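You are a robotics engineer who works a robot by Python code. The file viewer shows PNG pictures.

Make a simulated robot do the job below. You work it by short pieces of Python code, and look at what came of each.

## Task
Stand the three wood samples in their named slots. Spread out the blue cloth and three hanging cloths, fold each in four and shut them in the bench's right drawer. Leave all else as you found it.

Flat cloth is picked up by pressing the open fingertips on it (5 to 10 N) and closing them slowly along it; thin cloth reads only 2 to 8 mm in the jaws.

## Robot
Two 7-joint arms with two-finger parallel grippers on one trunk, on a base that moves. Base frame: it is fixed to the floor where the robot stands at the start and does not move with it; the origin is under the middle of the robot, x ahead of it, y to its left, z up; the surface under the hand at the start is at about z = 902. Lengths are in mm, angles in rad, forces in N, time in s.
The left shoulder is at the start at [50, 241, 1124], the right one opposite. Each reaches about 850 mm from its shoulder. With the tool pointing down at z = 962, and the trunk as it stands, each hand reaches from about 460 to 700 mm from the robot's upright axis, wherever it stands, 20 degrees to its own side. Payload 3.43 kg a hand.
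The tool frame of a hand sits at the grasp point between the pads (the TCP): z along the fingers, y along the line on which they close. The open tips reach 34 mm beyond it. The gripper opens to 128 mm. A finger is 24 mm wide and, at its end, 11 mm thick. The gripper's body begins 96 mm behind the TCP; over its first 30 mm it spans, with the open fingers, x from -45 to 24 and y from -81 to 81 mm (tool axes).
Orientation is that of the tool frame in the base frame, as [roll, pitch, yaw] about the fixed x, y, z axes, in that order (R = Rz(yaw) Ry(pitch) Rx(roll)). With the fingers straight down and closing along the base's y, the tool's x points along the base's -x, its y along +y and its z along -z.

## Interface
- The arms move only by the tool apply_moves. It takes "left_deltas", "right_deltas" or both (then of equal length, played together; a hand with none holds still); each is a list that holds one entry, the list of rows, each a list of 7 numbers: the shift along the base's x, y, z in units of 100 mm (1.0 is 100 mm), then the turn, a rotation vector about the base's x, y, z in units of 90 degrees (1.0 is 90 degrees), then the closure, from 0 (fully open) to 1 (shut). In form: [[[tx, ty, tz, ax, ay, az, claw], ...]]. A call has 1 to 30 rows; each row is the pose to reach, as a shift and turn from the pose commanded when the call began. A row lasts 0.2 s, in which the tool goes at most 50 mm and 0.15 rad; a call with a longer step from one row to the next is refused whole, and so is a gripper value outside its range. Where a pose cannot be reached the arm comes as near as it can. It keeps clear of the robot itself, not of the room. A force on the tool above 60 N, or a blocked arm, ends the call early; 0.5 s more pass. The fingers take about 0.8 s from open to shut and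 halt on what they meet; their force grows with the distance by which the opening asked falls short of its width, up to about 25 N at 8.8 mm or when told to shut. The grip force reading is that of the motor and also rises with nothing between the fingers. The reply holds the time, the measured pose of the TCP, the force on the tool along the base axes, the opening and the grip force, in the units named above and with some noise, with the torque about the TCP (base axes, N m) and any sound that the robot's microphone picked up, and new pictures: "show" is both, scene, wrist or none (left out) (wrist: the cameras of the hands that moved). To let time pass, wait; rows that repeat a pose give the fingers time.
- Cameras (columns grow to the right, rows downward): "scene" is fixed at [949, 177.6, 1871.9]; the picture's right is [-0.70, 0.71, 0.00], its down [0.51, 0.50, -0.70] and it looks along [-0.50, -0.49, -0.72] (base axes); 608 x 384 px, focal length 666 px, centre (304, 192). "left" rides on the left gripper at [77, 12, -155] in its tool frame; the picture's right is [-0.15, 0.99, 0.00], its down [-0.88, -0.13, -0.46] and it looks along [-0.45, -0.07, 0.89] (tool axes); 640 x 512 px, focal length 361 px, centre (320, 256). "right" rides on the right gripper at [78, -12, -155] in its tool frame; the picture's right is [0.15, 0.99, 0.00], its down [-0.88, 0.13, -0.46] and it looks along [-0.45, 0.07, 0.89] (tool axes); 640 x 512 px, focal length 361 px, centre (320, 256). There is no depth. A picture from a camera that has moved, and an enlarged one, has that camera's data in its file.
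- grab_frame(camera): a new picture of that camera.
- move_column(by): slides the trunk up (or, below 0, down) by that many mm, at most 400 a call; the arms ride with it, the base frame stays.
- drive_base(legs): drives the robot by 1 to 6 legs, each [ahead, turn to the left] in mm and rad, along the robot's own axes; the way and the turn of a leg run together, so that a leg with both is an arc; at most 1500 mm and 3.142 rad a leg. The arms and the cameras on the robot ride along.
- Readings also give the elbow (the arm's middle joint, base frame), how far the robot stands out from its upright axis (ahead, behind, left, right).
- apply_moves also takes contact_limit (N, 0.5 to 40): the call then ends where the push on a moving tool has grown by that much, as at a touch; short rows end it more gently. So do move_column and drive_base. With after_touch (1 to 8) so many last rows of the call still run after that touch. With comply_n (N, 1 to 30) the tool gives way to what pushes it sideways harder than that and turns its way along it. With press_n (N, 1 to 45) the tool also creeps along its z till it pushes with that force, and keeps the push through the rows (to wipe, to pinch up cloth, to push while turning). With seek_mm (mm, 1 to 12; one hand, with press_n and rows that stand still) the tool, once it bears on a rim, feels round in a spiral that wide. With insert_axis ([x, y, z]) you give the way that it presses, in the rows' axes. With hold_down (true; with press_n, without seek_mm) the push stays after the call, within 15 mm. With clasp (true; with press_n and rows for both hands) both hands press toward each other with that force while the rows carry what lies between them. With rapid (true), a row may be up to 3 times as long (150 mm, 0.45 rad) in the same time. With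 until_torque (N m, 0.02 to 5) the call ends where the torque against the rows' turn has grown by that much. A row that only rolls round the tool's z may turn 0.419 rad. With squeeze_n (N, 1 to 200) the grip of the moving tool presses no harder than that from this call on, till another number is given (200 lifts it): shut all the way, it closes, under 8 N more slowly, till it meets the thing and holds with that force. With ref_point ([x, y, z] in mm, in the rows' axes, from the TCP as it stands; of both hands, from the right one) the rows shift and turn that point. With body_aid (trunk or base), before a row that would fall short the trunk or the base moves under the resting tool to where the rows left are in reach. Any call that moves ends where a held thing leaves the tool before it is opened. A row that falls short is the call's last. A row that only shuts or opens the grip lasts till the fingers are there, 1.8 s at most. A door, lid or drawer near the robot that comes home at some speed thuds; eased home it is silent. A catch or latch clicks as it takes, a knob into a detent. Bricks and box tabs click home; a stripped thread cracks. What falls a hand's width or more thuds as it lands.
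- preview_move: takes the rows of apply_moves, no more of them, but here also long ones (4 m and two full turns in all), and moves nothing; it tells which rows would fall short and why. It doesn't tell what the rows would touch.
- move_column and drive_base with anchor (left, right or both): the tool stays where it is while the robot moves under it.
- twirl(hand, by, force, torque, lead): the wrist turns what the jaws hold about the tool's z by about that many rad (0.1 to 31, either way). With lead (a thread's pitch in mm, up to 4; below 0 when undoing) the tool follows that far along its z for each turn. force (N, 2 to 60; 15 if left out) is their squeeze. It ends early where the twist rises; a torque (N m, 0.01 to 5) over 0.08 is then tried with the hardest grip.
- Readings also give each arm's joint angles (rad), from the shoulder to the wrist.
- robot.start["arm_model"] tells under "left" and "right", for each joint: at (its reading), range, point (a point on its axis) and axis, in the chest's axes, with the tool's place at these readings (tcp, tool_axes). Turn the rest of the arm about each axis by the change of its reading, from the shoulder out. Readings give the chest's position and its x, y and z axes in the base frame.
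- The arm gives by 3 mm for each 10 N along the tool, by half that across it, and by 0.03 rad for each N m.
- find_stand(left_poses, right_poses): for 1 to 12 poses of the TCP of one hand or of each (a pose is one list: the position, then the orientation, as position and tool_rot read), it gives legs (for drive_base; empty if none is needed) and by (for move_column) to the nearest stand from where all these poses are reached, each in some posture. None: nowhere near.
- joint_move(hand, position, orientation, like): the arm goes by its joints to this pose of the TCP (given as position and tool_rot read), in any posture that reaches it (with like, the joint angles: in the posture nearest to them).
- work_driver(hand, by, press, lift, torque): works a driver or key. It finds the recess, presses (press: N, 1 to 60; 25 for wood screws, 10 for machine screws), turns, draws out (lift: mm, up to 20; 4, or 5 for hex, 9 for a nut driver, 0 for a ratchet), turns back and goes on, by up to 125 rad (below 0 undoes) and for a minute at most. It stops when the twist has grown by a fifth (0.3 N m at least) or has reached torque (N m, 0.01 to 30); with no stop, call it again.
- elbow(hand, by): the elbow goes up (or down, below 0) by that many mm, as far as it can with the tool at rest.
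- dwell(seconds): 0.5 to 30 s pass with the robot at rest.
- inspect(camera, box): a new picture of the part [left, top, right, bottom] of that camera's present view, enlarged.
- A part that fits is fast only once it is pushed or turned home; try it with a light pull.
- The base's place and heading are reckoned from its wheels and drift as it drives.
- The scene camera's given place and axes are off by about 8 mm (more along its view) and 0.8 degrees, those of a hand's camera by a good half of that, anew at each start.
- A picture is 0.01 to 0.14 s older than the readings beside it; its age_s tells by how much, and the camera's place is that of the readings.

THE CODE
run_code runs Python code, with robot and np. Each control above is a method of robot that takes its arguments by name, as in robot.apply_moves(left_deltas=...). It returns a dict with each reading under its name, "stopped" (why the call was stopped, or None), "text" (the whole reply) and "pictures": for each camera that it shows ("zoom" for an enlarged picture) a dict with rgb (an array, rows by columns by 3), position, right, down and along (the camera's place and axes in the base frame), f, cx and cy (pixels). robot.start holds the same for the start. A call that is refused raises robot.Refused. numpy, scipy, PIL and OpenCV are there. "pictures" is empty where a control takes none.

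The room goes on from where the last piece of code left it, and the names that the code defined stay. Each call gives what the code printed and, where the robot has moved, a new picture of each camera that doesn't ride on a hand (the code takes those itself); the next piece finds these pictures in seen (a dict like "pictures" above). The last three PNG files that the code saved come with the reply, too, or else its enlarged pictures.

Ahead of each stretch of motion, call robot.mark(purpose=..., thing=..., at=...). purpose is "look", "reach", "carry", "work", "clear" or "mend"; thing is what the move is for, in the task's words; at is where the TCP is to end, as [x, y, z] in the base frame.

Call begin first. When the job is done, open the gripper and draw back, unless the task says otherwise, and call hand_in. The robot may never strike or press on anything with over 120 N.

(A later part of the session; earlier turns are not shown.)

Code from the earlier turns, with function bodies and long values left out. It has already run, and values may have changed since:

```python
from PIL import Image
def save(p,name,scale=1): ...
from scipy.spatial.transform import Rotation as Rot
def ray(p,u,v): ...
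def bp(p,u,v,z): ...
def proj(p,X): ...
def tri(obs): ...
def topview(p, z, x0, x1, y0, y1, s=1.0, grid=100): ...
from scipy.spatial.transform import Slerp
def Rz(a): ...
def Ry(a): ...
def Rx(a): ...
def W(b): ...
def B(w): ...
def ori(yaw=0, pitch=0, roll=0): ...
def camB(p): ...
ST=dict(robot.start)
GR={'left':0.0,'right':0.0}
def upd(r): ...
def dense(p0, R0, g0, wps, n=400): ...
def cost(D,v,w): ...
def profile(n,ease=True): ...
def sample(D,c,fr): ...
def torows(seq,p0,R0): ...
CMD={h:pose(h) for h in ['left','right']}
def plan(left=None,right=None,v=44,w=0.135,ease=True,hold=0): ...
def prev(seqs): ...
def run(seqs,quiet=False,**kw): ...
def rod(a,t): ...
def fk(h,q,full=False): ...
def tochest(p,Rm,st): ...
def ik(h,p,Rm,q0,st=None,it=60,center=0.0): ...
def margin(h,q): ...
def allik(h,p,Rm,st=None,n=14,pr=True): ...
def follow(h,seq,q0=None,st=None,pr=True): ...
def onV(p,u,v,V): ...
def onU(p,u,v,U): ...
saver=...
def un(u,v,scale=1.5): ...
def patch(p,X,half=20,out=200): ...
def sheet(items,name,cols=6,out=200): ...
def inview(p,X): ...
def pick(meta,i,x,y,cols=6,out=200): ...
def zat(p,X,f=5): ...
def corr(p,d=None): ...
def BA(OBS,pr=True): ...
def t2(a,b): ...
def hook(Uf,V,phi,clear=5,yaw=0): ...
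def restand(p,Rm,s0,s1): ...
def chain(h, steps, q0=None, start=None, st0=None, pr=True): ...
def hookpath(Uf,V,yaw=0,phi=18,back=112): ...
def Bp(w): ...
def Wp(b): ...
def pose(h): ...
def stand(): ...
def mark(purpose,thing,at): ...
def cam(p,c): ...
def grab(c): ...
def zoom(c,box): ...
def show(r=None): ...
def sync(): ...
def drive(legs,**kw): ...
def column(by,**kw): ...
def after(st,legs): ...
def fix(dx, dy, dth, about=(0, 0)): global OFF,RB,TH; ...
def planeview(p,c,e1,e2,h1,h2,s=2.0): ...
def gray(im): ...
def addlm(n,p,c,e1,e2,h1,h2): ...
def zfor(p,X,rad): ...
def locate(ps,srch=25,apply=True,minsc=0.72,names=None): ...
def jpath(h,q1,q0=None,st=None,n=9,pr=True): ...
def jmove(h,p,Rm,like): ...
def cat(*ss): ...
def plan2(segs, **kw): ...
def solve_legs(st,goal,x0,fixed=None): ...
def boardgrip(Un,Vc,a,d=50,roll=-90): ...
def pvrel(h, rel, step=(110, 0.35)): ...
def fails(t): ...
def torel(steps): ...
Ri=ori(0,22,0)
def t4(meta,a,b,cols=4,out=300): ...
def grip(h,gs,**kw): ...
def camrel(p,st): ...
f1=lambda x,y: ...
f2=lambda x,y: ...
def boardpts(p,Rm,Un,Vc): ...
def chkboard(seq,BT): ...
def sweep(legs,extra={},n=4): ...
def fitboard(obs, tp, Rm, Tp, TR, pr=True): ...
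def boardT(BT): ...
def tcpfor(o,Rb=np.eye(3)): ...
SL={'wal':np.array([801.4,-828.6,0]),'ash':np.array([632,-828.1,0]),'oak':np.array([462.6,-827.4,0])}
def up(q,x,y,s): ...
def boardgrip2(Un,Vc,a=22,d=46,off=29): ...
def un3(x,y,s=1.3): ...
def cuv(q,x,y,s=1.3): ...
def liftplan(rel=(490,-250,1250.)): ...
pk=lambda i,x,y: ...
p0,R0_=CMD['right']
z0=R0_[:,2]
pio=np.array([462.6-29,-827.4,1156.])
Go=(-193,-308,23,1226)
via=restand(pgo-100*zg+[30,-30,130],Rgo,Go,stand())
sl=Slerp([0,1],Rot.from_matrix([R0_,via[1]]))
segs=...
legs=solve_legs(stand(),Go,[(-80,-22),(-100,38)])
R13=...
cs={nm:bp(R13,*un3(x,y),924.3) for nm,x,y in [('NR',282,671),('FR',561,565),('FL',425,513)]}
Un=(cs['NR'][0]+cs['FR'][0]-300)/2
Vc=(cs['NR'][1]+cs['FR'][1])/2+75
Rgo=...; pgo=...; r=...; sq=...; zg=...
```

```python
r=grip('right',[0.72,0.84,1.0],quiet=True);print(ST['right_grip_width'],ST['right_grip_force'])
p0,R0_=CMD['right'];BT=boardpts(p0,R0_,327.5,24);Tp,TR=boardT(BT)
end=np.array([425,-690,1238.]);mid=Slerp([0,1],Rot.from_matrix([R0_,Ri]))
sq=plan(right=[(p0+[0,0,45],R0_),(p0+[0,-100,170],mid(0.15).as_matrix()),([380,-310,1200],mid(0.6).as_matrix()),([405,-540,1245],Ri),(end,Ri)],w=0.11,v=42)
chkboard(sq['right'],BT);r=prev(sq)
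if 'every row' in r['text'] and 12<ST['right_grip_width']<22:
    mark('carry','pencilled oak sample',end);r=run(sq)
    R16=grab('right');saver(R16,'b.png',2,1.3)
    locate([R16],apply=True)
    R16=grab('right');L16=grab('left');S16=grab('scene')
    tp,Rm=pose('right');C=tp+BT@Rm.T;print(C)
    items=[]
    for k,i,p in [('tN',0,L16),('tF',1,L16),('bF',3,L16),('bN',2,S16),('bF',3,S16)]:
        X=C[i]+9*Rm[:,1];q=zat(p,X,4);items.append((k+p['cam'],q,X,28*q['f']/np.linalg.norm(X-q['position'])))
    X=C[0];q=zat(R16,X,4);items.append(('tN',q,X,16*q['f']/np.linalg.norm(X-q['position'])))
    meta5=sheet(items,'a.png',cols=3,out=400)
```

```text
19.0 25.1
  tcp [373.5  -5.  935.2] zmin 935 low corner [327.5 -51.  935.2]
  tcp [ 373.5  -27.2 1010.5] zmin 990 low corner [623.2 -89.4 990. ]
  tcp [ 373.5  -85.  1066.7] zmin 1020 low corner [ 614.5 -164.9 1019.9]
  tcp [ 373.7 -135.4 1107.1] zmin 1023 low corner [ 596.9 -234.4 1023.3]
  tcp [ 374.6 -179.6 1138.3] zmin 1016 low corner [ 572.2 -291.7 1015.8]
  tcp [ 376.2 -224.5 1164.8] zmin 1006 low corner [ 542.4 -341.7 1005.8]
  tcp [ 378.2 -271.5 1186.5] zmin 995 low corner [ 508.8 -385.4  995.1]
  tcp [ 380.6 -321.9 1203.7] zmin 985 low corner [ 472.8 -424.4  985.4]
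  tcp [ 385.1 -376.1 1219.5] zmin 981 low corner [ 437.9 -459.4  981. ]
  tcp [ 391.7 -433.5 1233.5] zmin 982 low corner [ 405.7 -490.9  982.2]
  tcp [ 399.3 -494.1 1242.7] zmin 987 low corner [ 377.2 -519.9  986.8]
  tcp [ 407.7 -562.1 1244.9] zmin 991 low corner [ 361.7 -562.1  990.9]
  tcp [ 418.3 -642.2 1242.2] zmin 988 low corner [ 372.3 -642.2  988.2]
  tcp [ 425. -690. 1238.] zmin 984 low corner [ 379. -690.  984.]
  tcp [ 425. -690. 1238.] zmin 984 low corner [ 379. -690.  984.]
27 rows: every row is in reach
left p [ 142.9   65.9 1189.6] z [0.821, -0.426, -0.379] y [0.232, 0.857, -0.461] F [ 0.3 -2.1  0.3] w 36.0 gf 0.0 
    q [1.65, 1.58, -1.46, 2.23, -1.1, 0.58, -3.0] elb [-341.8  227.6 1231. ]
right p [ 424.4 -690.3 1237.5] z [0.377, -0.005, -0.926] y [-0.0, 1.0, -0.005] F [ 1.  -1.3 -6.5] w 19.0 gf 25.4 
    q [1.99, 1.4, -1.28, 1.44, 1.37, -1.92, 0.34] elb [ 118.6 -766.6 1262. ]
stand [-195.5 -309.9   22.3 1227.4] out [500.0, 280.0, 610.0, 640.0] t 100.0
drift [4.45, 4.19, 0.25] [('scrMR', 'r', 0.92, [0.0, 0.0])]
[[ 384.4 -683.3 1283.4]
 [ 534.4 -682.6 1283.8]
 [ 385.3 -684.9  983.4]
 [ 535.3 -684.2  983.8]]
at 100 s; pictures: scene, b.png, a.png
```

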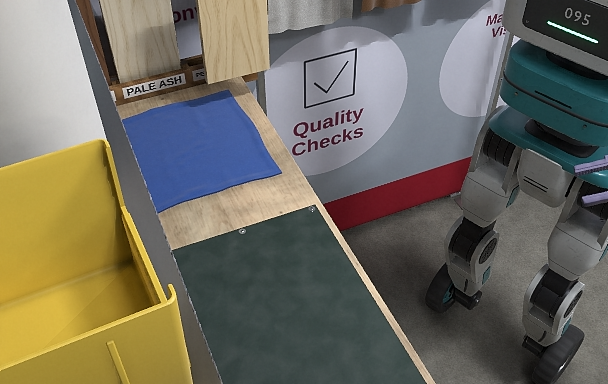

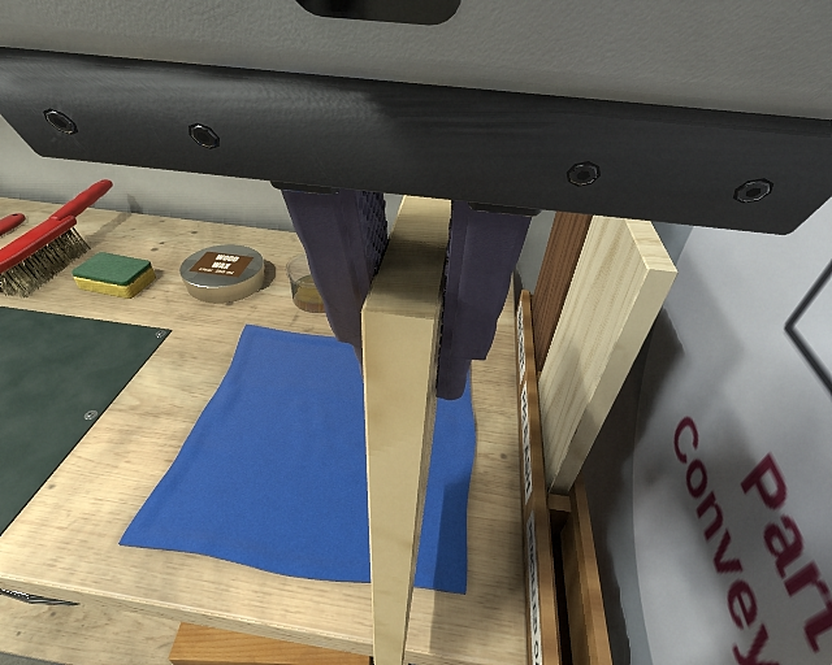

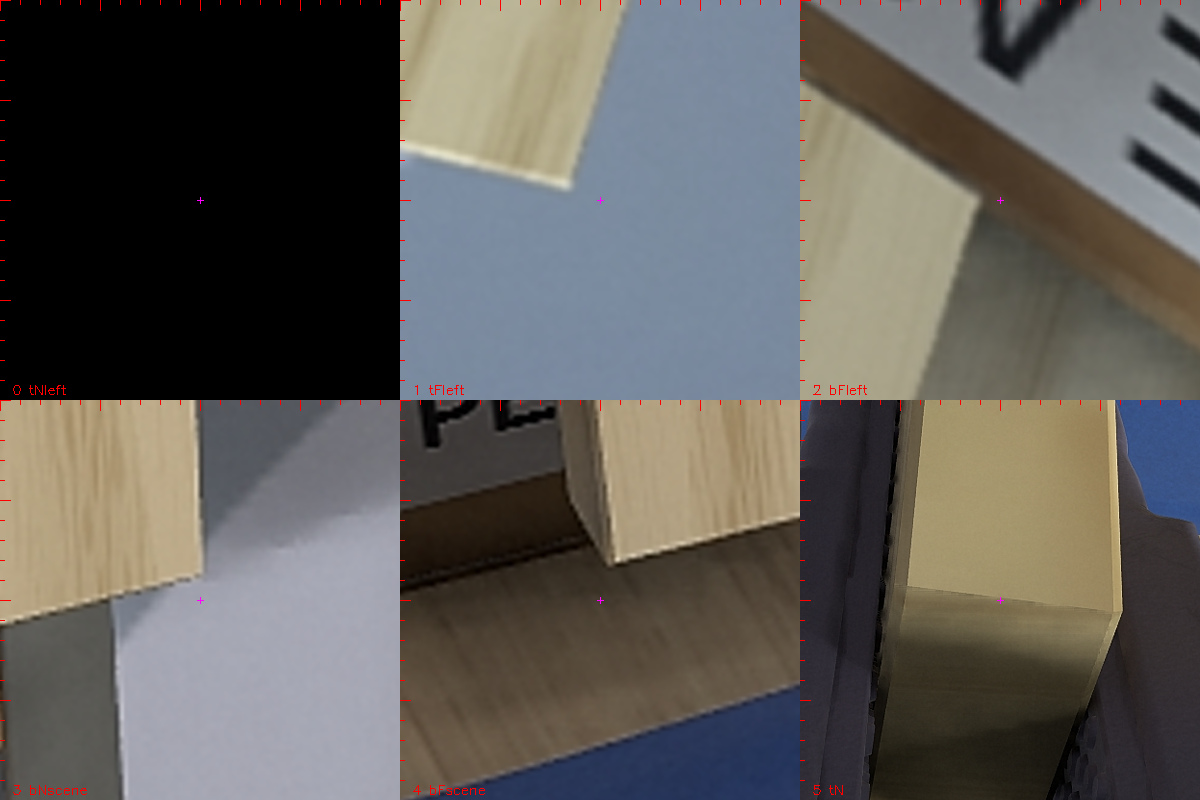

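```python
obs=[([75,8,300],pk(1,571,189),2),([75,8,0],pk(2,981,199),2),([-75,8,0],pk(3,204,574),2.5),([75,8,0],pk(4,612,565),2.5),([-75,0,300],pk(5,1010,600),0.3)]
Tp,TR=fitboard(obs,tp,Rm,Tp,TR);print(tp+Rm@Tp,np.round(Rm@TR,3).tolist())
p1,R1_=tcpfor(SL['oak']+[0,0,961]);print(p1)
sq=plan(right=[(p1+[0,20,12],R1_),(p1,R1_)],v=32)
r=prev(sq)
if 'every row' in r['text']:
    mark('carry','pencilled oak sample',p1);r=run(sq)
    R11=grab('right');L11=grab('left');S11=grab('scene')
    q4=zoom('right',[280,0,387,85]);saver(q4,'a.png',2,1.3)
    q3=zat(S11,[462.6,-825,955],6);Image.fromarray(planeview(q3,[462.6,-818.5,960],[-1,0,0],[0,0,-1],110,45,5)).save('c.png')
```

```text
fit [-1.8  0.2  1.4] [-0.25, -0.01, -0.1] res [ 0.2  0.9 -0.7  0.   0.1  0.4 -0.3  0.9 -0.1 -0.1]
[ 458.6 -685.5  985. ] [[1.0, -0.003, -0.003], [0.003, 1.0, 0.009], [0.003, -0.009, 1.0]]
[ 435.4 -827.6 1213.6]
6 rows: every row is in reach
left p [ 145.9   71.4 1189.6] z [0.823, -0.423, -0.379] y [0.229, 0.858, -0.461] F [-0.4 -2.  -0.4] w 36.0 gf 0.1 
    q [1.65, 1.58, -1.46, 2.23, -1.1, 0.58, -3.0] elb [-339.7  231.2 1231. ]
right p [ 435.1 -827.1 1213.6] z [0.376, 0.003, -0.926] y [-0.004, 1.0, 0.001] F [ 0.6 -0.2 -7.4] w 19.0 gf 25.1 
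    q [1.98, 1.46, -1.23, 1.04, 1.23, -1.85, -0.13] elb [ 109.9 -771.5 1255. ]
stand [-191.  -305.7   22.6 1227.4] out [500.0, 280.0, 610.0, 780.0] t 102.2
at 102 s; pictures: scene, a.png, c.png
```

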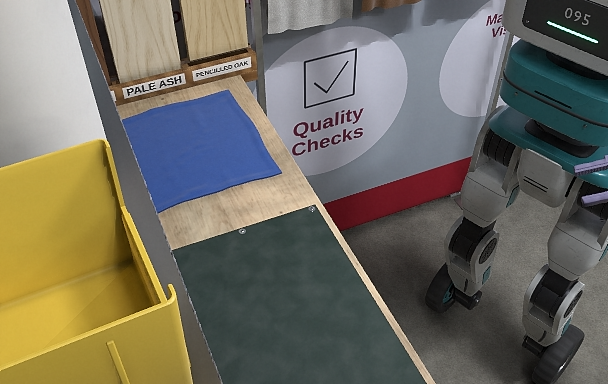

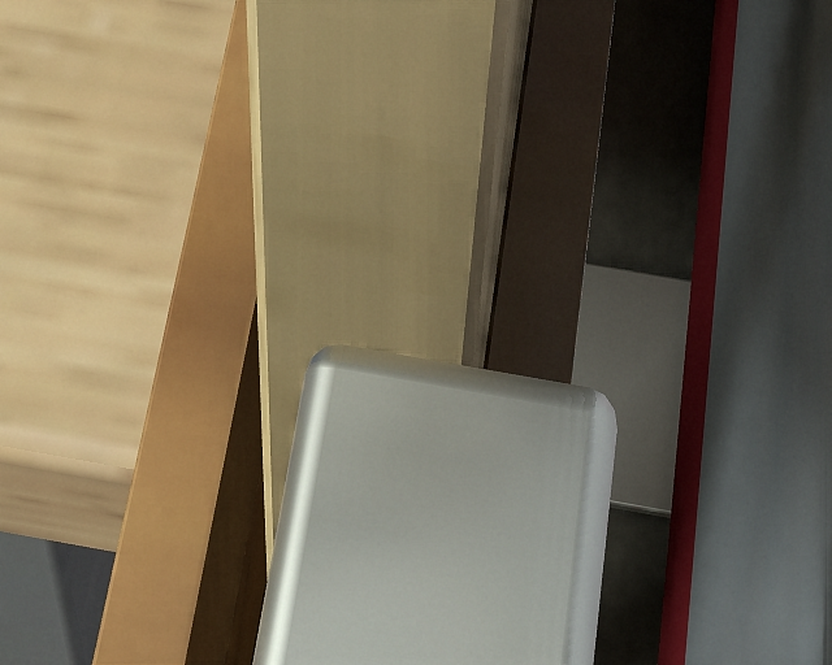

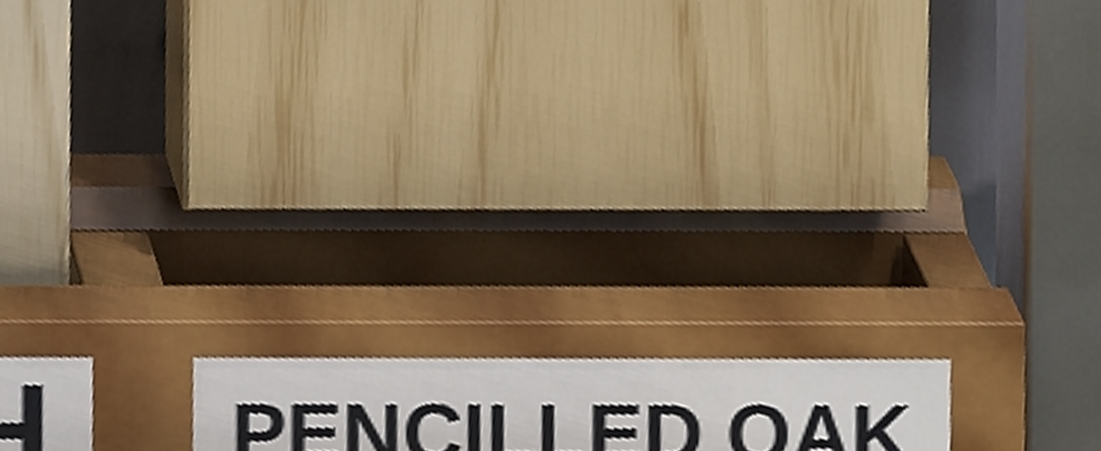

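```python
p2=p1+[2.8,4.2,-4]
sq=plan(right=[(p2,R1_),(p2-[0,0,63],R1_)],v=8,ease=False)
mark('carry','pencilled oak sample',p2-[0,0,57]);r=run(sq,contact_limit=6)
print('bottom',pose('right')[0]+pose('right')[1]@Tp)
q3=zat(grab('scene'),[540,-825,1000],3);save(q3,'a.png',1.5)
```

```text
STOPPED: stopped in row 9 (right hand): the force on the tool changed by as much as was asked; the commanded pose now lies on the row's line, as far along as the tool got
left p [ 145.6   71.7 1189.4] z [0.824, -0.421, -0.379] y [0.227, 0.858, -0.461] F [ 0.5 -2.1  1.6] w 36.0 gf 0.0 
    q [1.65, 1.58, -1.46, 2.23, -1.1, 0.58, -3.0] elb [-340.6  230.8 1231. ]
right p [ 437.4 -822.5 1155.9] z [0.375, 0.003, -0.927] y [-0.004, 1.0, 0.001] F [ 1.1 -0.3 -6.4] w 19.0 gf 24.7 
    q [1.83, 1.57, -1.29, 1.18, 1.37, -1.68, -0.06] elb [  83.9 -787.3 1237. ]
stand [-191.  -305.7   22.6 1227.3] out [500.0, 280.0, 610.0, 780.0] t 105.6
  > stopped in row 9 (right hand): the force on the tool changed by as much as was asked; the commanded pose now lies on the row's line, as far along as the tool got
bottom [ 464.6 -822.9  903.3]
at 106 s; pictures: scene, a.png
```

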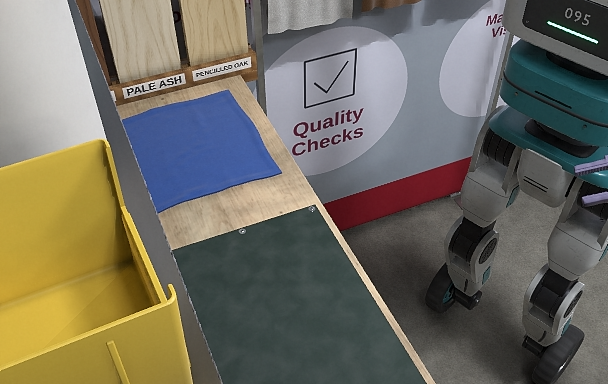

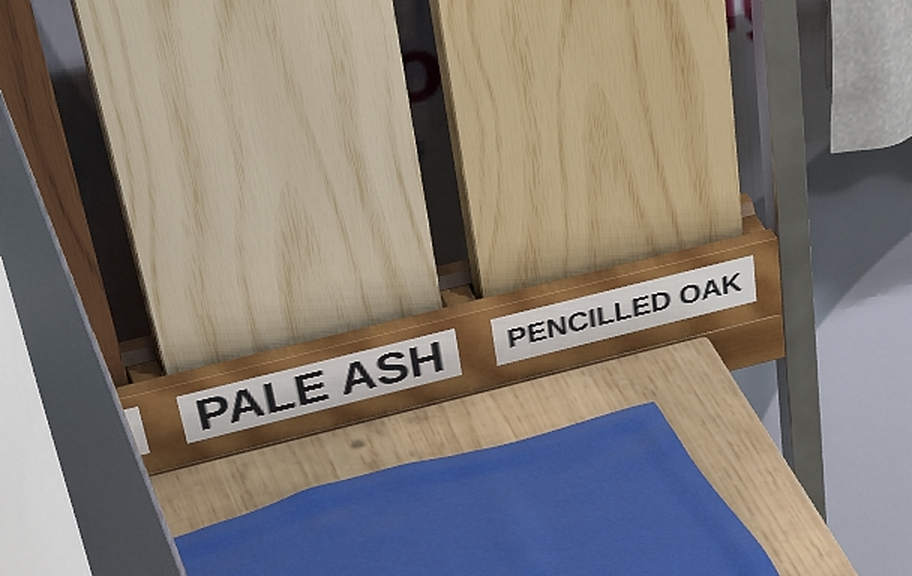

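```python
Sq=zat(grab('scene'),[600,-580,905],2.6)
Image.fromarray(topview(Sq,905,400,820,-820,-360,2.2,grid=50)).save('a.png')
q=zat(grab('scene'),[470,-440,905],6);save(q,'b.png',1.8)
Bs=(50,-240,-20,1226)
for h,V in [('left',-450),('right',-722)]:
    for roll in (90,-90):
        print(h,roll);_=allik(h,[500,V,938],ori(0,0,roll),Bs,n=10)
```

```text
left 90
    [1.52, 0.01, -1.67, 1.17, 1.56, -1.46, -0.05] margin 0.41 elbow [ 464.2 -153.3 1207. ]
    [1.2, -0.04, -1.17, 1.17, -2.09, 1.78, 3.0] margin 0.00 elbow [ 441.7 -159.9 1121.1]
left -90
    [1.55, 0.0, -1.72, 1.17, -1.53, 1.42, -0.05] margin 0.40 elbow [ 464.1 -154.6 1217. ]
    [1.1, -0.1, -1.0, 1.17, 0.86, -1.88, 2.93] margin 0.07 elbow [ 424.6 -169.7 1095.5]
right 90
    [1.55, 0.63, -1.71, 1.08, -1.51, 1.42, -1.47] margin 0.58 elbow [ 202.6 -730.8 1216.9]
    [1.49, 0.64, -1.6, 1.08, 1.55, -1.47, 1.67] margin 0.54 elbow [ 201.  -731.2 1204.2]
    [1.14, -0.31, 0.87, 1.08, -0.93, -1.82, 0.68] margin 0.09 elbow [ 302.7 -503.7 1111.8]
right -90
    [1.55, 0.63, -1.73, 1.08, -1.5, 1.42, 1.67] margin 0.59 elbow [ 202.8 -730.7 1218.6]
    [1.49, 0.64, -1.61, 1.08, 1.56, -1.47, -1.47] margin 0.54 elbow [ 201.  -731.3 1205.3]
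    [1.04, -0.21, 0.61, 1.08, -0.67, -1.92, -2.36] margin 0.09 elbow [ 288.7 -526.8 1086.5]
    [1.29, -0.39, 1.2, 1.08, 1.92, 1.67, 0.6] margin 0.01 elbow [ 316.  -485.4 1151.2]
at 106 s; pictures: a.png, b.png
```

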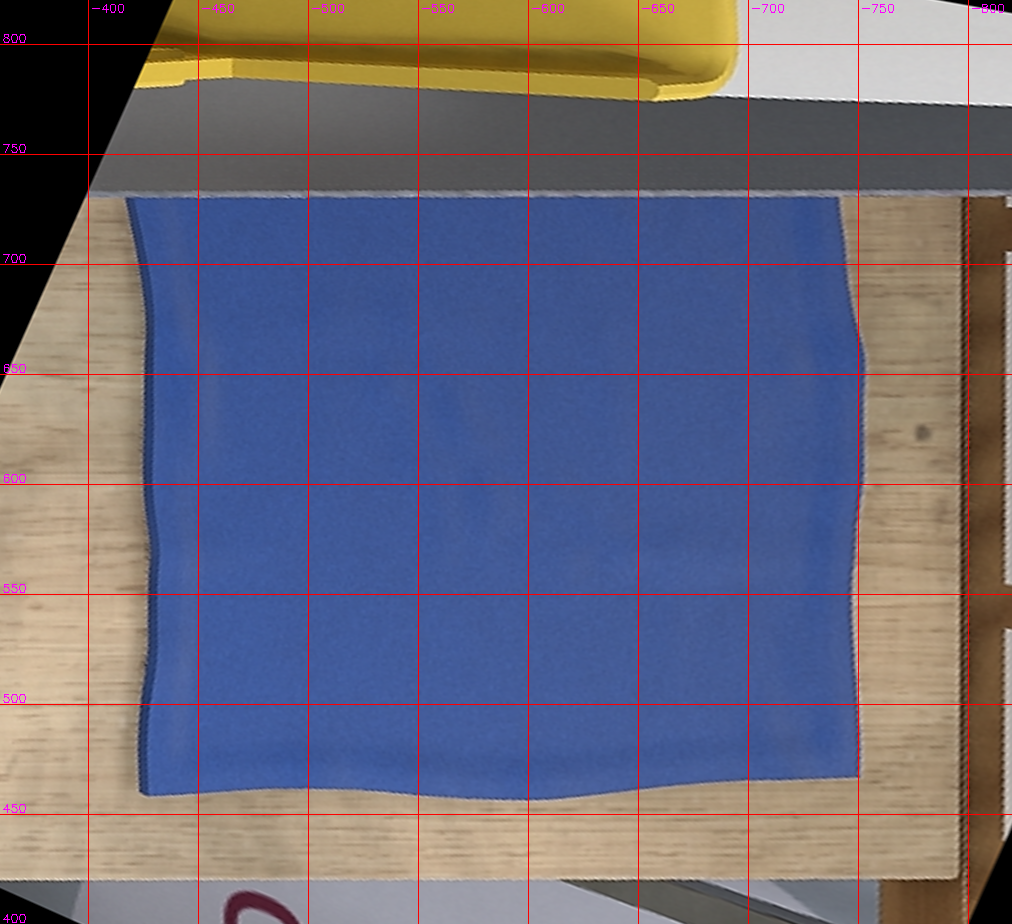

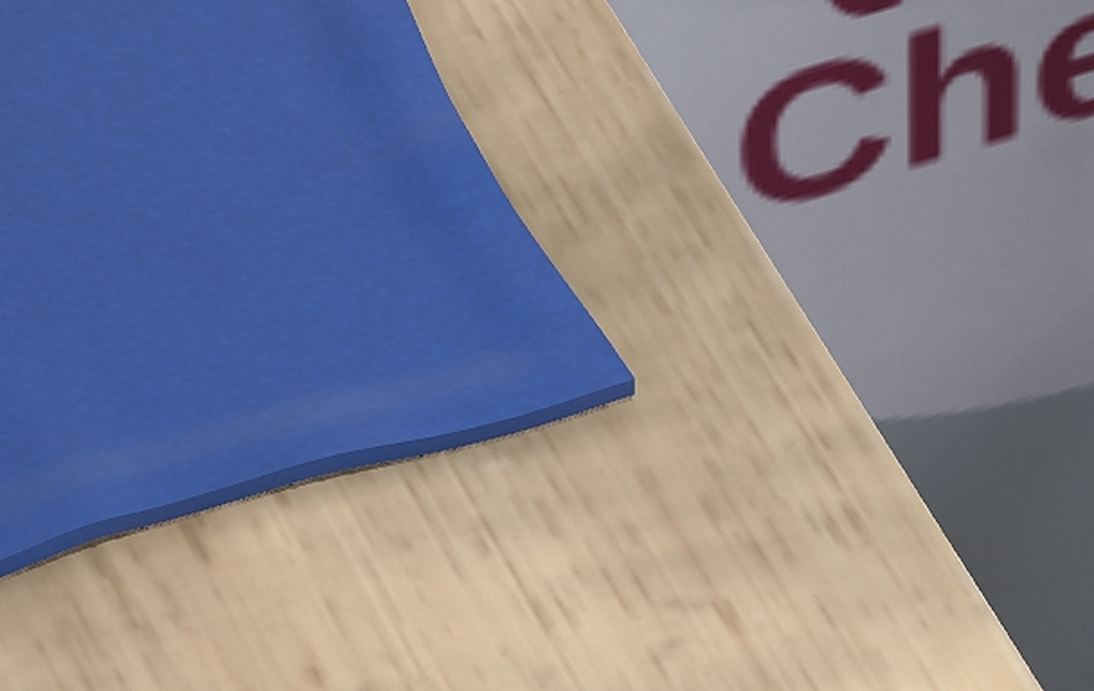

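```python
Rp=ori(0,0,90)
cur=stand();p0,R0_=CMD['right'];z0=R0_[:,2]
vr=restand(np.array([495,-650,1040.]),Rp,Bs,cur);vl=restand(np.array([490,-400,1050.]),Rp,Bs,cur);print(vr[0],vl[0])
sl=Slerp([0,1],Rot.from_matrix([R0_,vr[1]]))
segs=[(dict(right=[(p0,R0_,0.55)]),dict(hold=1)),(dict(right=[(p0-80*z0,R0_),(p0-92*z0+[-5,70,10],sl(0.08).as_matrix()),([420,-560,1170],sl(0.45).as_matrix()),vr+(0.6,)]),{})]
sq=plan2(segs);follow('right',sq['right']);prev(sq)
ql,e,el=ik('left',*vl,[1.55,0.2,-1.67,1.6,1.56,-1.5,0.2]);print(np.round(ql,2).tolist(),e,el);_=jpath('left',ql)
legs=solve_legs(cur,Bs,[(130,-5),(120,-38)]);print(legs)
```

```text
[ 414.  -306.4 1041.3] [ 241.2 -125.7 1051.3]
right err 0.0 margin 0.00 jump 0.26 [1.79, 0.61, -1.78, 1.29, 1.77, -1.54, 1.89] [ 249.6 -558.  1282.1]
20 rows: every row is in reach
[1.7, 0.18, -1.55, 1.43, 1.69, -1.63, 0.03] 0.0030416895694226286 [  30.6   87.9 1267.1]
  tcp [ 143.9   69.5 1189.2] z [0.82, -0.42, -0.38] wrist [ -50.3  169.5 1278.5] elbow [-341.2  229.  1230.9]
  tcp [ 198.8   40.9 1263.1] z [0.86, -0.51, -0.08] wrist [  -3.2  161.4 1282. ] elbow [-288.9  242.4 1235.4]
  tcp [ 255.8   45.  1316. ] z [0.9, -0.42, 0.13] wrist [  44.   144.4 1285.2] elbow [-235.2  246.5 1240.3]
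  tcp [ 315.7   63.3 1327.4] z [0.96, -0.23, 0.17] wrist [  89.7  118.5 1287.7] elbow [-181.6  241.2 1245.5]
  tcp [ 367.8   72.3 1292. ] z [1.0, -0.05, 0.01] wrist [ 132.1   83.9 1289.6] elbow [-129.7  226.5 1250.7]
  tcp [ 395.1   55.1 1221.7] z [0.95, 0.06, -0.29] wrist [ 169.8   41.3 1290.7] elbow [ -81.2  203.1 1255.7]
  tcp [ 382.8    8.2 1140.8] z [0.77, 0.07, -0.64] wrist [ 201.4   -8.7 1290.7] elbow [ -37.4  171.4 1260.3]
  tcp [ 327.6  -57.9 1077. ] z [0.43, 0.03, -0.9] wrist [ 225.5  -64.7 1289.7] elbow [   0.2  132.7 1264.2]
  tcp [ 241.2 -125.7 1051.3] z [0.0, -0.0, -1.0] wrist [ 241.2 -125.7 1287.3] elbow [  30.6   87.9 1267.1]
[[145.9, 3.4], [111.2, -46.0]]
at 106 s; pictures: scene
```

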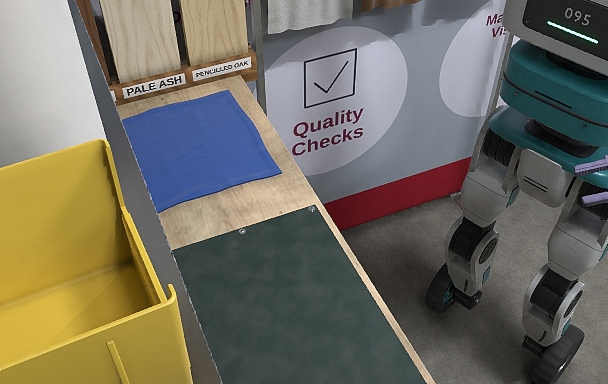

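```python
mark('clear','pencilled oak sample',vr[0]);r=run(sq,quiet=True);print(r['stopped'])
if not r['stopped']:
    mark('reach','blue cloth',vl[0])
    try:
        r=jmove('left',*vl,ql)
        sweep(legs,n=2)
    except robot.Refused as e: print('refused',e)
```

```text
None
left p [ 240.6 -126.2 1051.6] z [0.0, 0.0, -1.0] y [0.736, 0.677, 0.0] F [-0.6 -1.3  1.2] w 36.0 gf 0.1 
    q [1.66, 0.18, -1.5, 1.44, 1.65, -1.67, 0.04] elb [  33.2   89.1 1256. ]
right p [ 414.4 -307.2 1040.9] z [0.004, 0.001, -1.0] y [0.736, 0.677, 0.004] F [ 0.2  0.1 -1.2] w 51.3 gf 0.0 
    q [1.74, 0.63, -1.68, 1.31, 1.7, -1.6, 1.9] elb [ 252.7 -561.  1266. ]
stand [-191.  -305.7   22.6 1225.3] out [620.0, 280.0, 340.0, 470.0] t 115.2
[-124.0, -277.0, 24.0] {'rT': [481.0, -259.0], 'rE': [327.0, -519.0], 'lT': [303.0, -84.0], 'lE': [88.0, 125.0]}
[-58.0, -246.0, 26.0] {'rT': [546.0, -210.0], 'rE': [400.0, -474.0], 'lT': [363.0, -40.0], 'lE': [142.0, 162.0]}
[-5.0, -232.0, 3.0] {'rT': [565.0, -435.0], 'rE': [328.0, -621.0], 'lT': [463.0, -207.0], 'lE': [339.0, 65.0]}
[50.0, -240.0, -20.0] {'rT': [495.0, -650.0], 'rE': [204.0, -728.0], 'lT': [490.0, -400.0], 'lE': [482.0, -101.0]}
at 115 s; pictures: scene
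```

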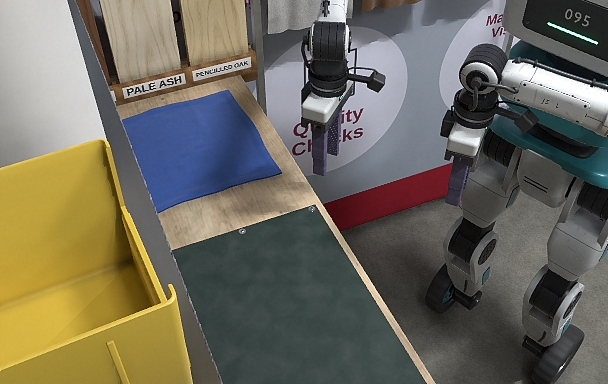

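```python
mark('reach','blue cloth',[495,-650,1040]);r=drive(legs)
RB1=grab('right');LB1=grab('left')
locate([RB1,LB1],apply=False)
Image.fromarray(np.hstack([topview(LB1,905,380,700,-600,-260,1.8,grid=50),topview(RB1,905,380,700,-840,-500,1.8,grid=50)])).save('a.png')
saver(RB1,'b.png',1,1.3);saver(LB1,'c.png',1,1.3)
```

```text
left p [ 487.6 -398.4 1051.2] z [-0.0, -0.002, -1.0] y [1.0, -0.0, -0.0] F [-1.6 -1.9  0.9] w 36.0 gf 0.1 
    q [1.66, 0.18, -1.5, 1.44, 1.65, -1.67, 0.04] elb [ 480.   -99.9 1256. ]
right p [ 492.4 -648.6 1040.8] z [0.002, -0.002, -1.0] y [1.0, -0.006, 0.002] F [-1.4 -0.8  0.3] w 51.3 gf 0.0 
    q [1.74, 0.63, -1.68, 1.31, 1.7, -1.6, 1.91] elb [ 201.9 -726.9 1266. ]
stand [  50.3 -235.8  -20.3 1225.2] out [620.0, 280.0, 340.0, 470.0] t 118.8
drift [-0.59, -2.13, -0.2] [('labO2', 'r', 0.89, [-0.4, 3.0]), ('scrFR', 'l', 0.88, [-0.7, 0.4]), ('scrMR', 'l', 0.9, [0.9, -1.0])]
at 119 s; pictures: scene, a.png, b.png, c.png
```

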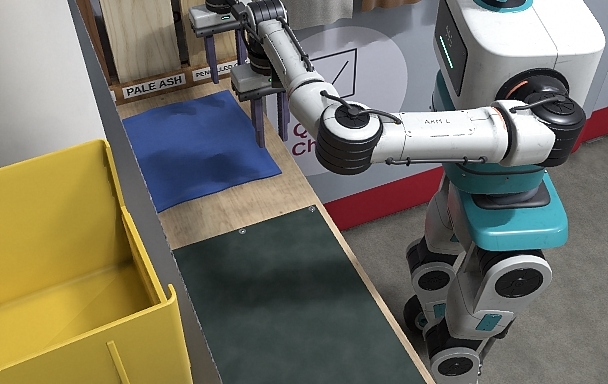

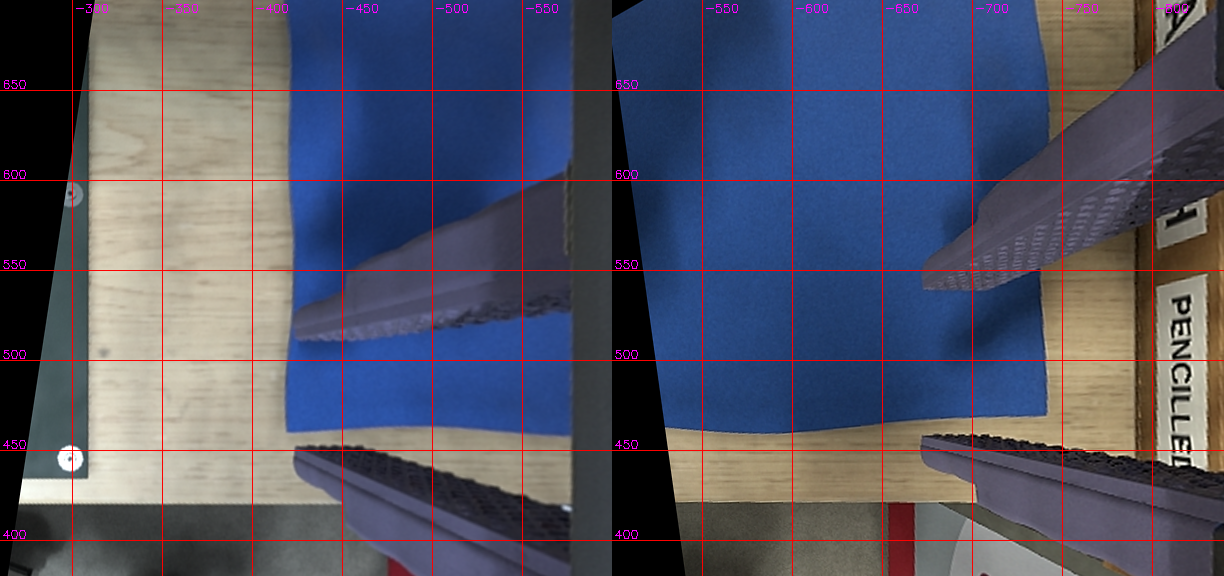

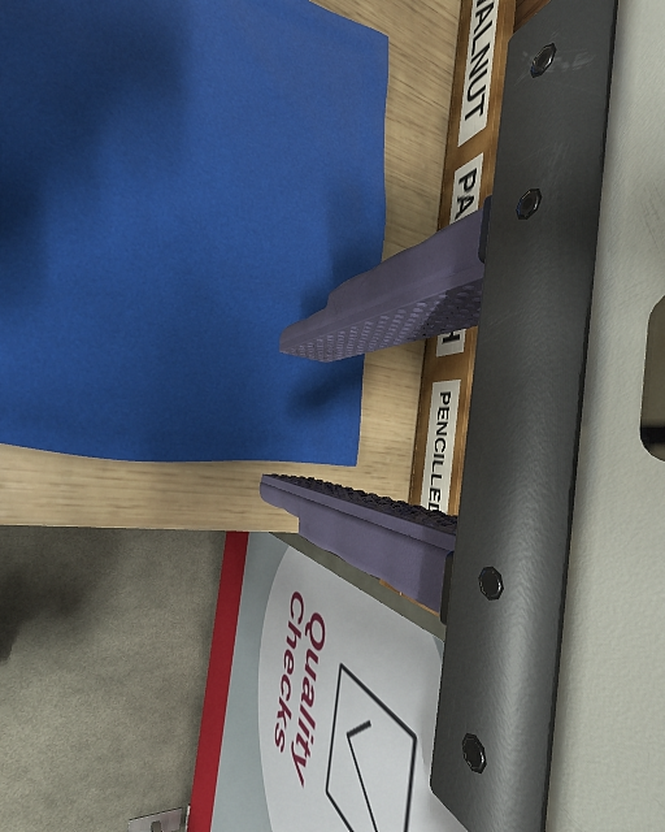

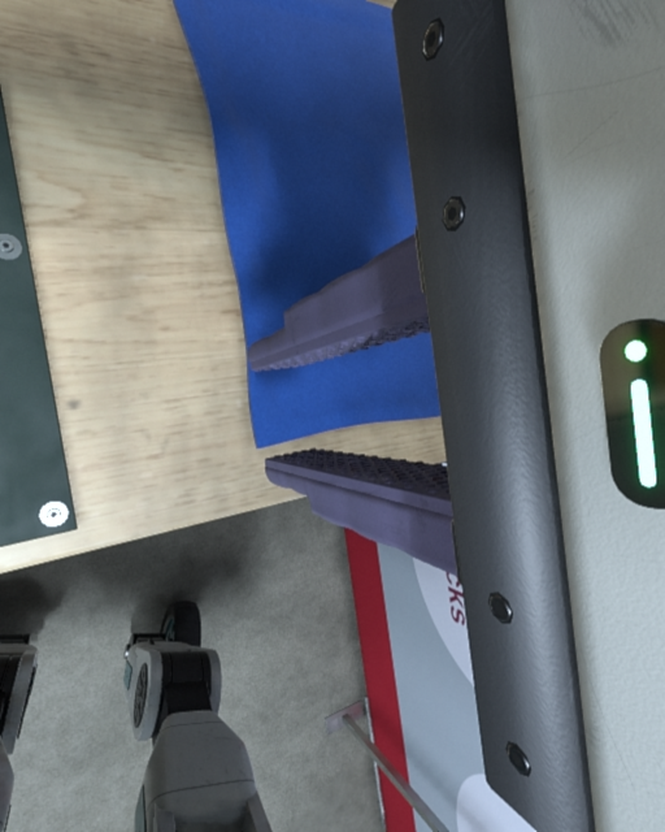

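```python
fix(-1,-5,0)
pL=np.array([499,-444,943.]);pR=np.array([507,-727,943.])
sq=plan(left=[(pL+[0,5,35],Rp,0.56),(pL,Rp,0.56)],right=[(pR+[0,8,35],Rp,0.56),(pR,Rp,0.56)],v=30)
r=prev(sq)
if 'every row' in r['text']:
    mark('reach','blue cloth',pR);r=run(sq)
    mark('work','blue cloth',pR-[0,0,5])
    r=run({h:[(CMD[h][0],CMD[h][1],GR[h])]*4 for h in CMD},press_n=7)
    RB2=grab('right');LB2=grab('left')
    q=zat(RB2,pR-[0,0,34],2.5);saver(q,'b.png',1,1.3);q=zat(LB2,pL-[0,0,34],2.5);saver(q,'a.png',1,1.3)
```

```text
6 rows: every row is in reach
left p [ 498.8 -444.2  942.5] z [0.002, 0.004, -1.0] y [1.0, -0.001, 0.002] F [-1.7 -3.  -0.2] w 56.1 gf 0.1 
    q [1.5, 0.04, -1.62, 1.22, 1.52, -1.5, -0.04] elb [ 466.6 -146.5 1201. ]
right p [ 506.8 -727.3  942.5] z [-0.002, -0.0, -1.0] y [1.0, 0.001, -0.002] F [-0.5 -0.7  0.8] w 56.1 gf 0.0 
    q [1.54, 0.61, -1.68, 1.03, 1.62, -1.45, 1.64] elb [ 208.3 -729.  1215. ]
stand [  49.4 -240.9  -20.3 1225. ] out [660.0, 280.0, 300.0, 460.0] t 120.3
left p [ 498.8 -444.1  937.6] z [0.004, 0.0, -1.0] y [1.0, 0.001, 0.004] F [-1.7 -1.   5. ] w 56.1 gf 0.1 
    q [1.49, 0.04, -1.62, 1.21, 1.51, -1.49, -0.04] elb [ 465.7 -146.9 1198. ]
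right p [ 506.5 -727.5  937.8] z [0.002, -0.002, -1.0] y [1.0, 0.001, 0.002] F [-0.4 -0.5  5.6] w 56.1 gf 0.1 
    q [1.53, 0.61, -1.68, 1.02, 1.61, -1.44, 1.64] elb [ 209.3 -728.7 1212. ]
stand [  49.4 -240.9  -20.3 1225.1] out [660.0, 280.0, 300.0, 460.0] t 121.4
at 121 s; pictures: scene, b.png, a.png
```

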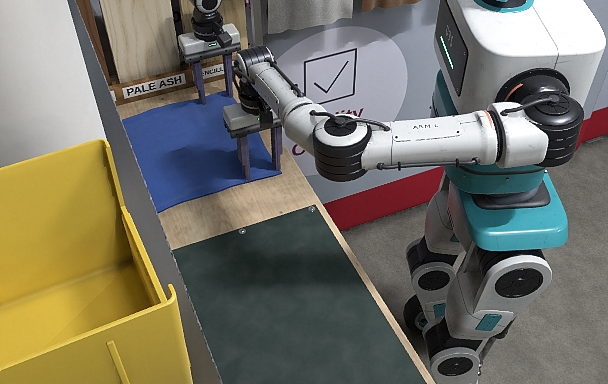

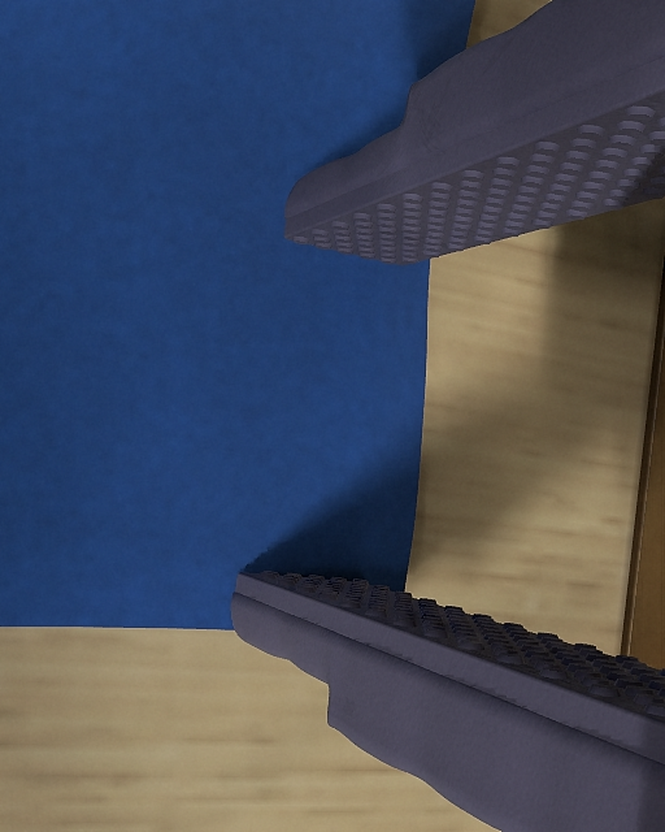

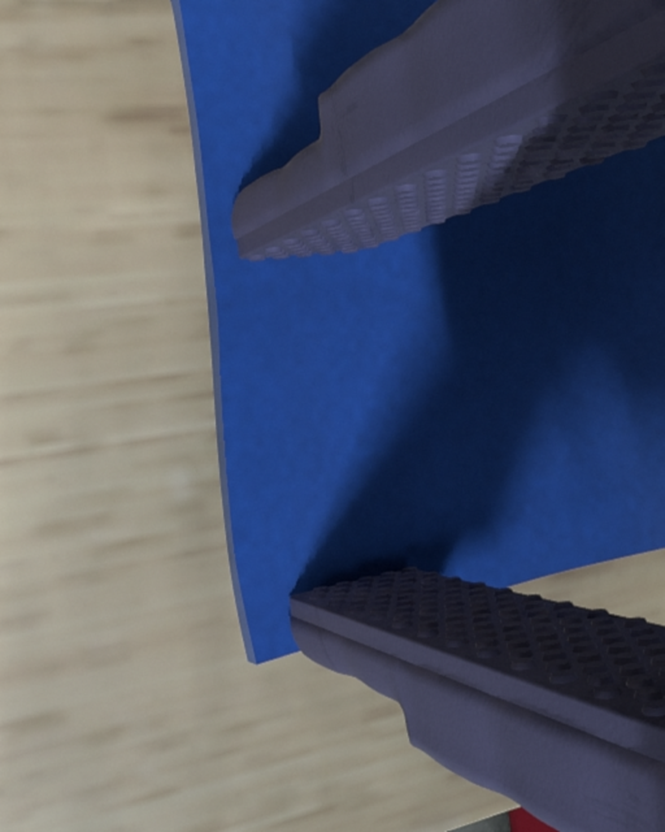

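```python
def pinch(hs,n=9,press=7):
    return run({h:[(CMD[h][0],CMD[h][1],g) for g in list(np.linspace(GR[h],1,n+1)[1:])+[1.0]] for h in hs},press_n=press)
r=pinch(['left','right'])
RB2=grab('right');LB2=grab('left')
q=zat(RB2,pR-[0,0,34],2.5);saver(q,'b.png',1,1.3);q=zat(LB2,pL-[0,0,34],2.5);saver(q,'a.png',1,1.3)
q=zat(grab('scene'),[560,-580,905],3);save(q,'c.png',1.8)
```

```text
left p [ 498.4 -444.7  937.4] z [0.002, -0.002, -1.0] y [1.0, 0.001, 0.002] F [-2.4 -2.9  6.8] w 7.8 gf 5.0 
    q [1.48, 0.04, -1.62, 1.21, 1.51, -1.49, -0.04] elb [ 465.7 -146.9 1197. ]
right p [ 507.3 -727.1  937.7] z [0.011, 0.002, -1.0] y [1.0, 0.001, 0.011] F [-0.4 -0.5  7.1] w 7.8 gf 5.2 
    q [1.53, 0.61, -1.68, 1.03, 1.61, -1.43, 1.64] elb [ 207.4 -729.3 1211. ]
stand [  49.4 -240.9  -20.3 1225. ] out [660.0, 280.0, 300.0, 460.0] t 130.2
at 130 s; pictures: scene, b.png, a.png, c.png
```

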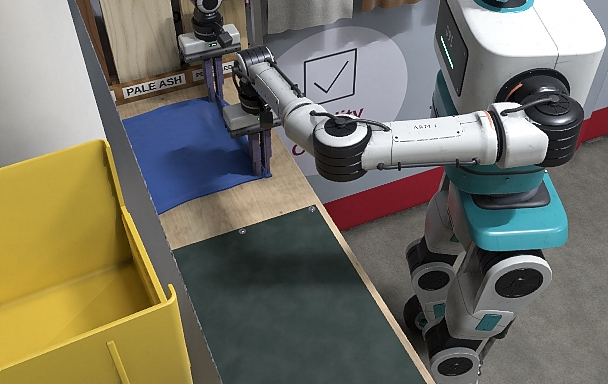

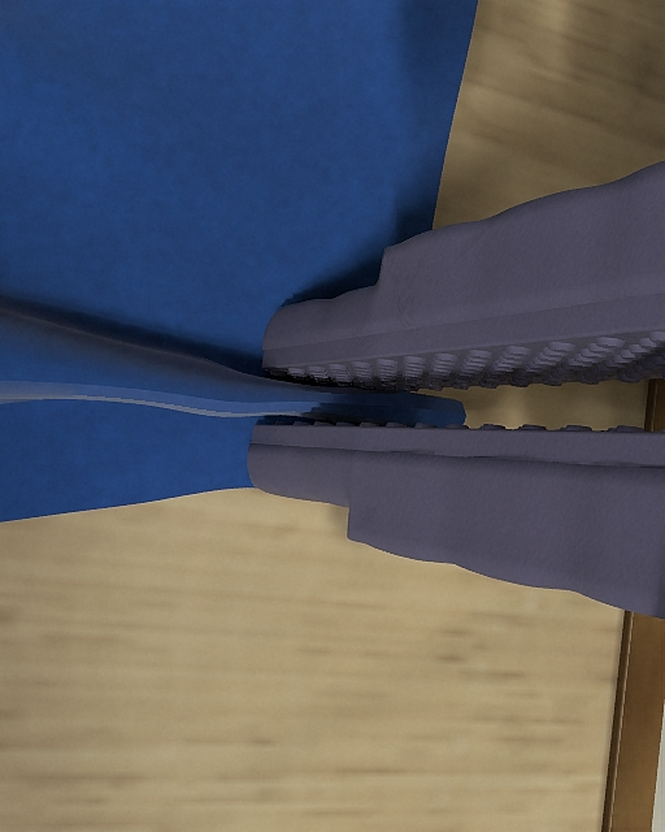

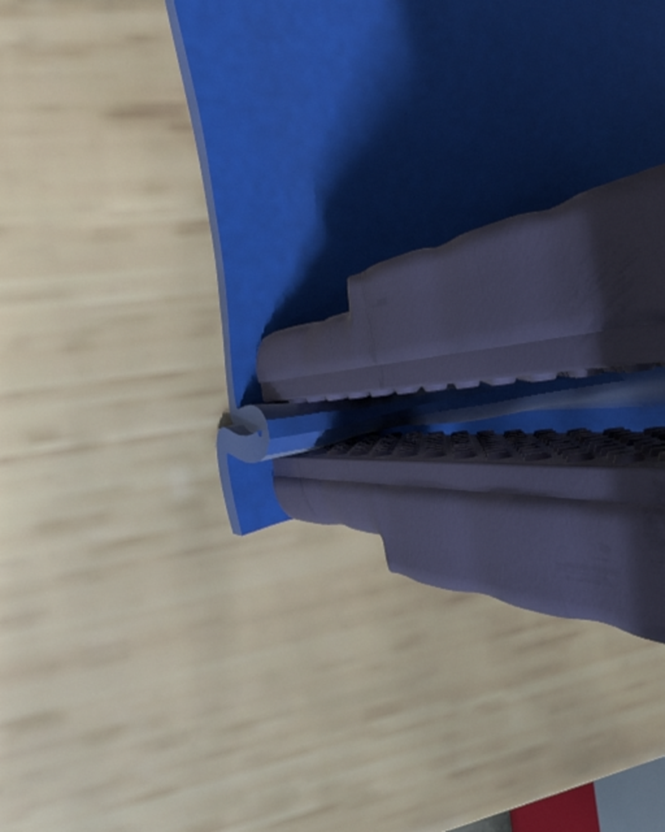

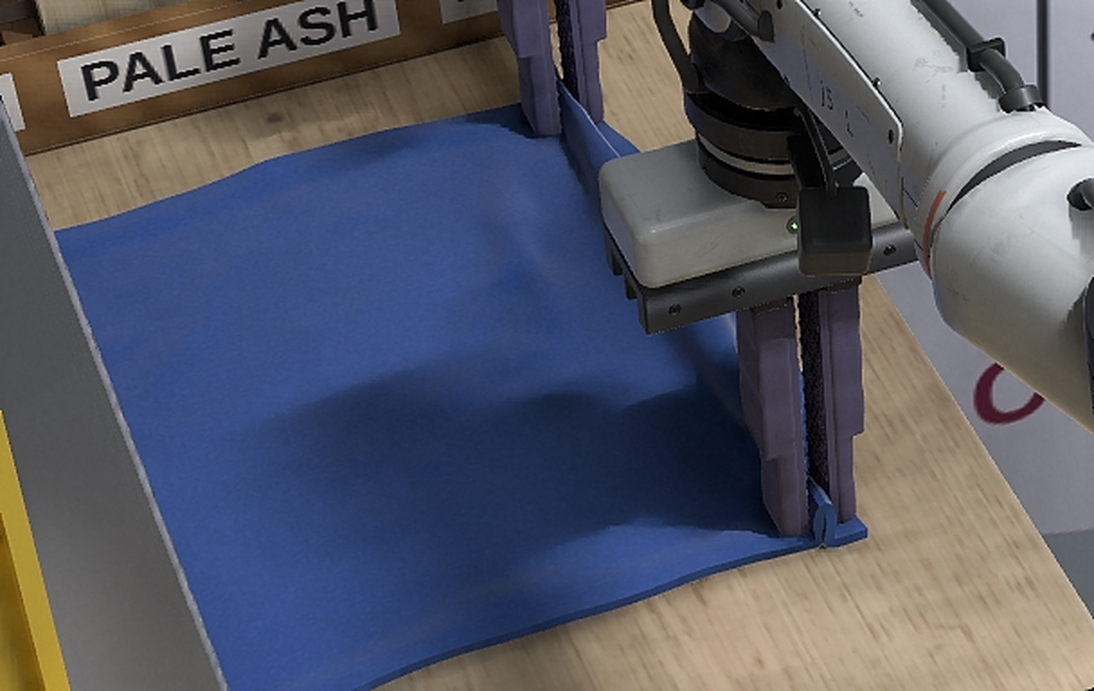

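```python
def tip2tcp(t,Rm): return np.array(t,float)-34*Rm[:,2]
def both(tips,Vc,half,g=None):
    # tips: list of (U,z,pitch,dV); both hands side by side
    o={'left':[],'right':[]}
    for U,z,ph,dV in tips:
        for h,s in (('left',1),('right',-1)):
            Rm=ori(0,ph,ROLL[h]);o[h].append((tip2tcp([U,Vc+dV+s*half,z],Rm),Rm,g))
    return o
ROLL={'left':90,'right':90}
wp=both([(503,935,0,0),(505,1040,10,15),(490,1160,24,70),(440,1185,28,170),(405,1180,28,247)],-585.5,141)
sq=plan(**wp,v=36);r=prev(sq)
if 'every row' in r['text']:
    mark('carry','blue cloth',wp['right'][-1][0]);r=run(sq)
    RB2=grab('right');LB2=grab('left');saver(RB2,'b.png',1,1.3);saver(LB2,'a.png',1,1.3)
    q=zat(grab('scene'),[420,-340,1040],1.8);save(q,'c.png',1.8)
```

```text
15 rows: every row is in reach
left p [ 389.9 -197.2 1205.5] z [0.468, 0.0, -0.884] y [0.884, -0.004, 0.468] F [-2.2 -2.2  0.5] w 6.5 gf 2.6 
    q [2.37, 0.68, -1.48, 2.36, 1.99, -1.75, 0.43] elb [ 403.6   77.1 1408. ]
right p [ 388.1 -479.5 1205.3] z [0.461, -0.002, -0.888] y [0.888, -0.003, 0.461] F [-0.6 -2.1 -2.7] w 6.8 gf 2.6 
    q [2.06, 0.73, -1.39, 2.15, 1.73, -1.57, 2.69] elb [ 148.2 -740.2 1344. ]
stand [  49.4 -240.9  -20.3 1225.6] out [430.0, 280.0, 480.0, 500.0] t 133.7
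at 135 s; pictures: scene, b.png, a.png, c.png
```

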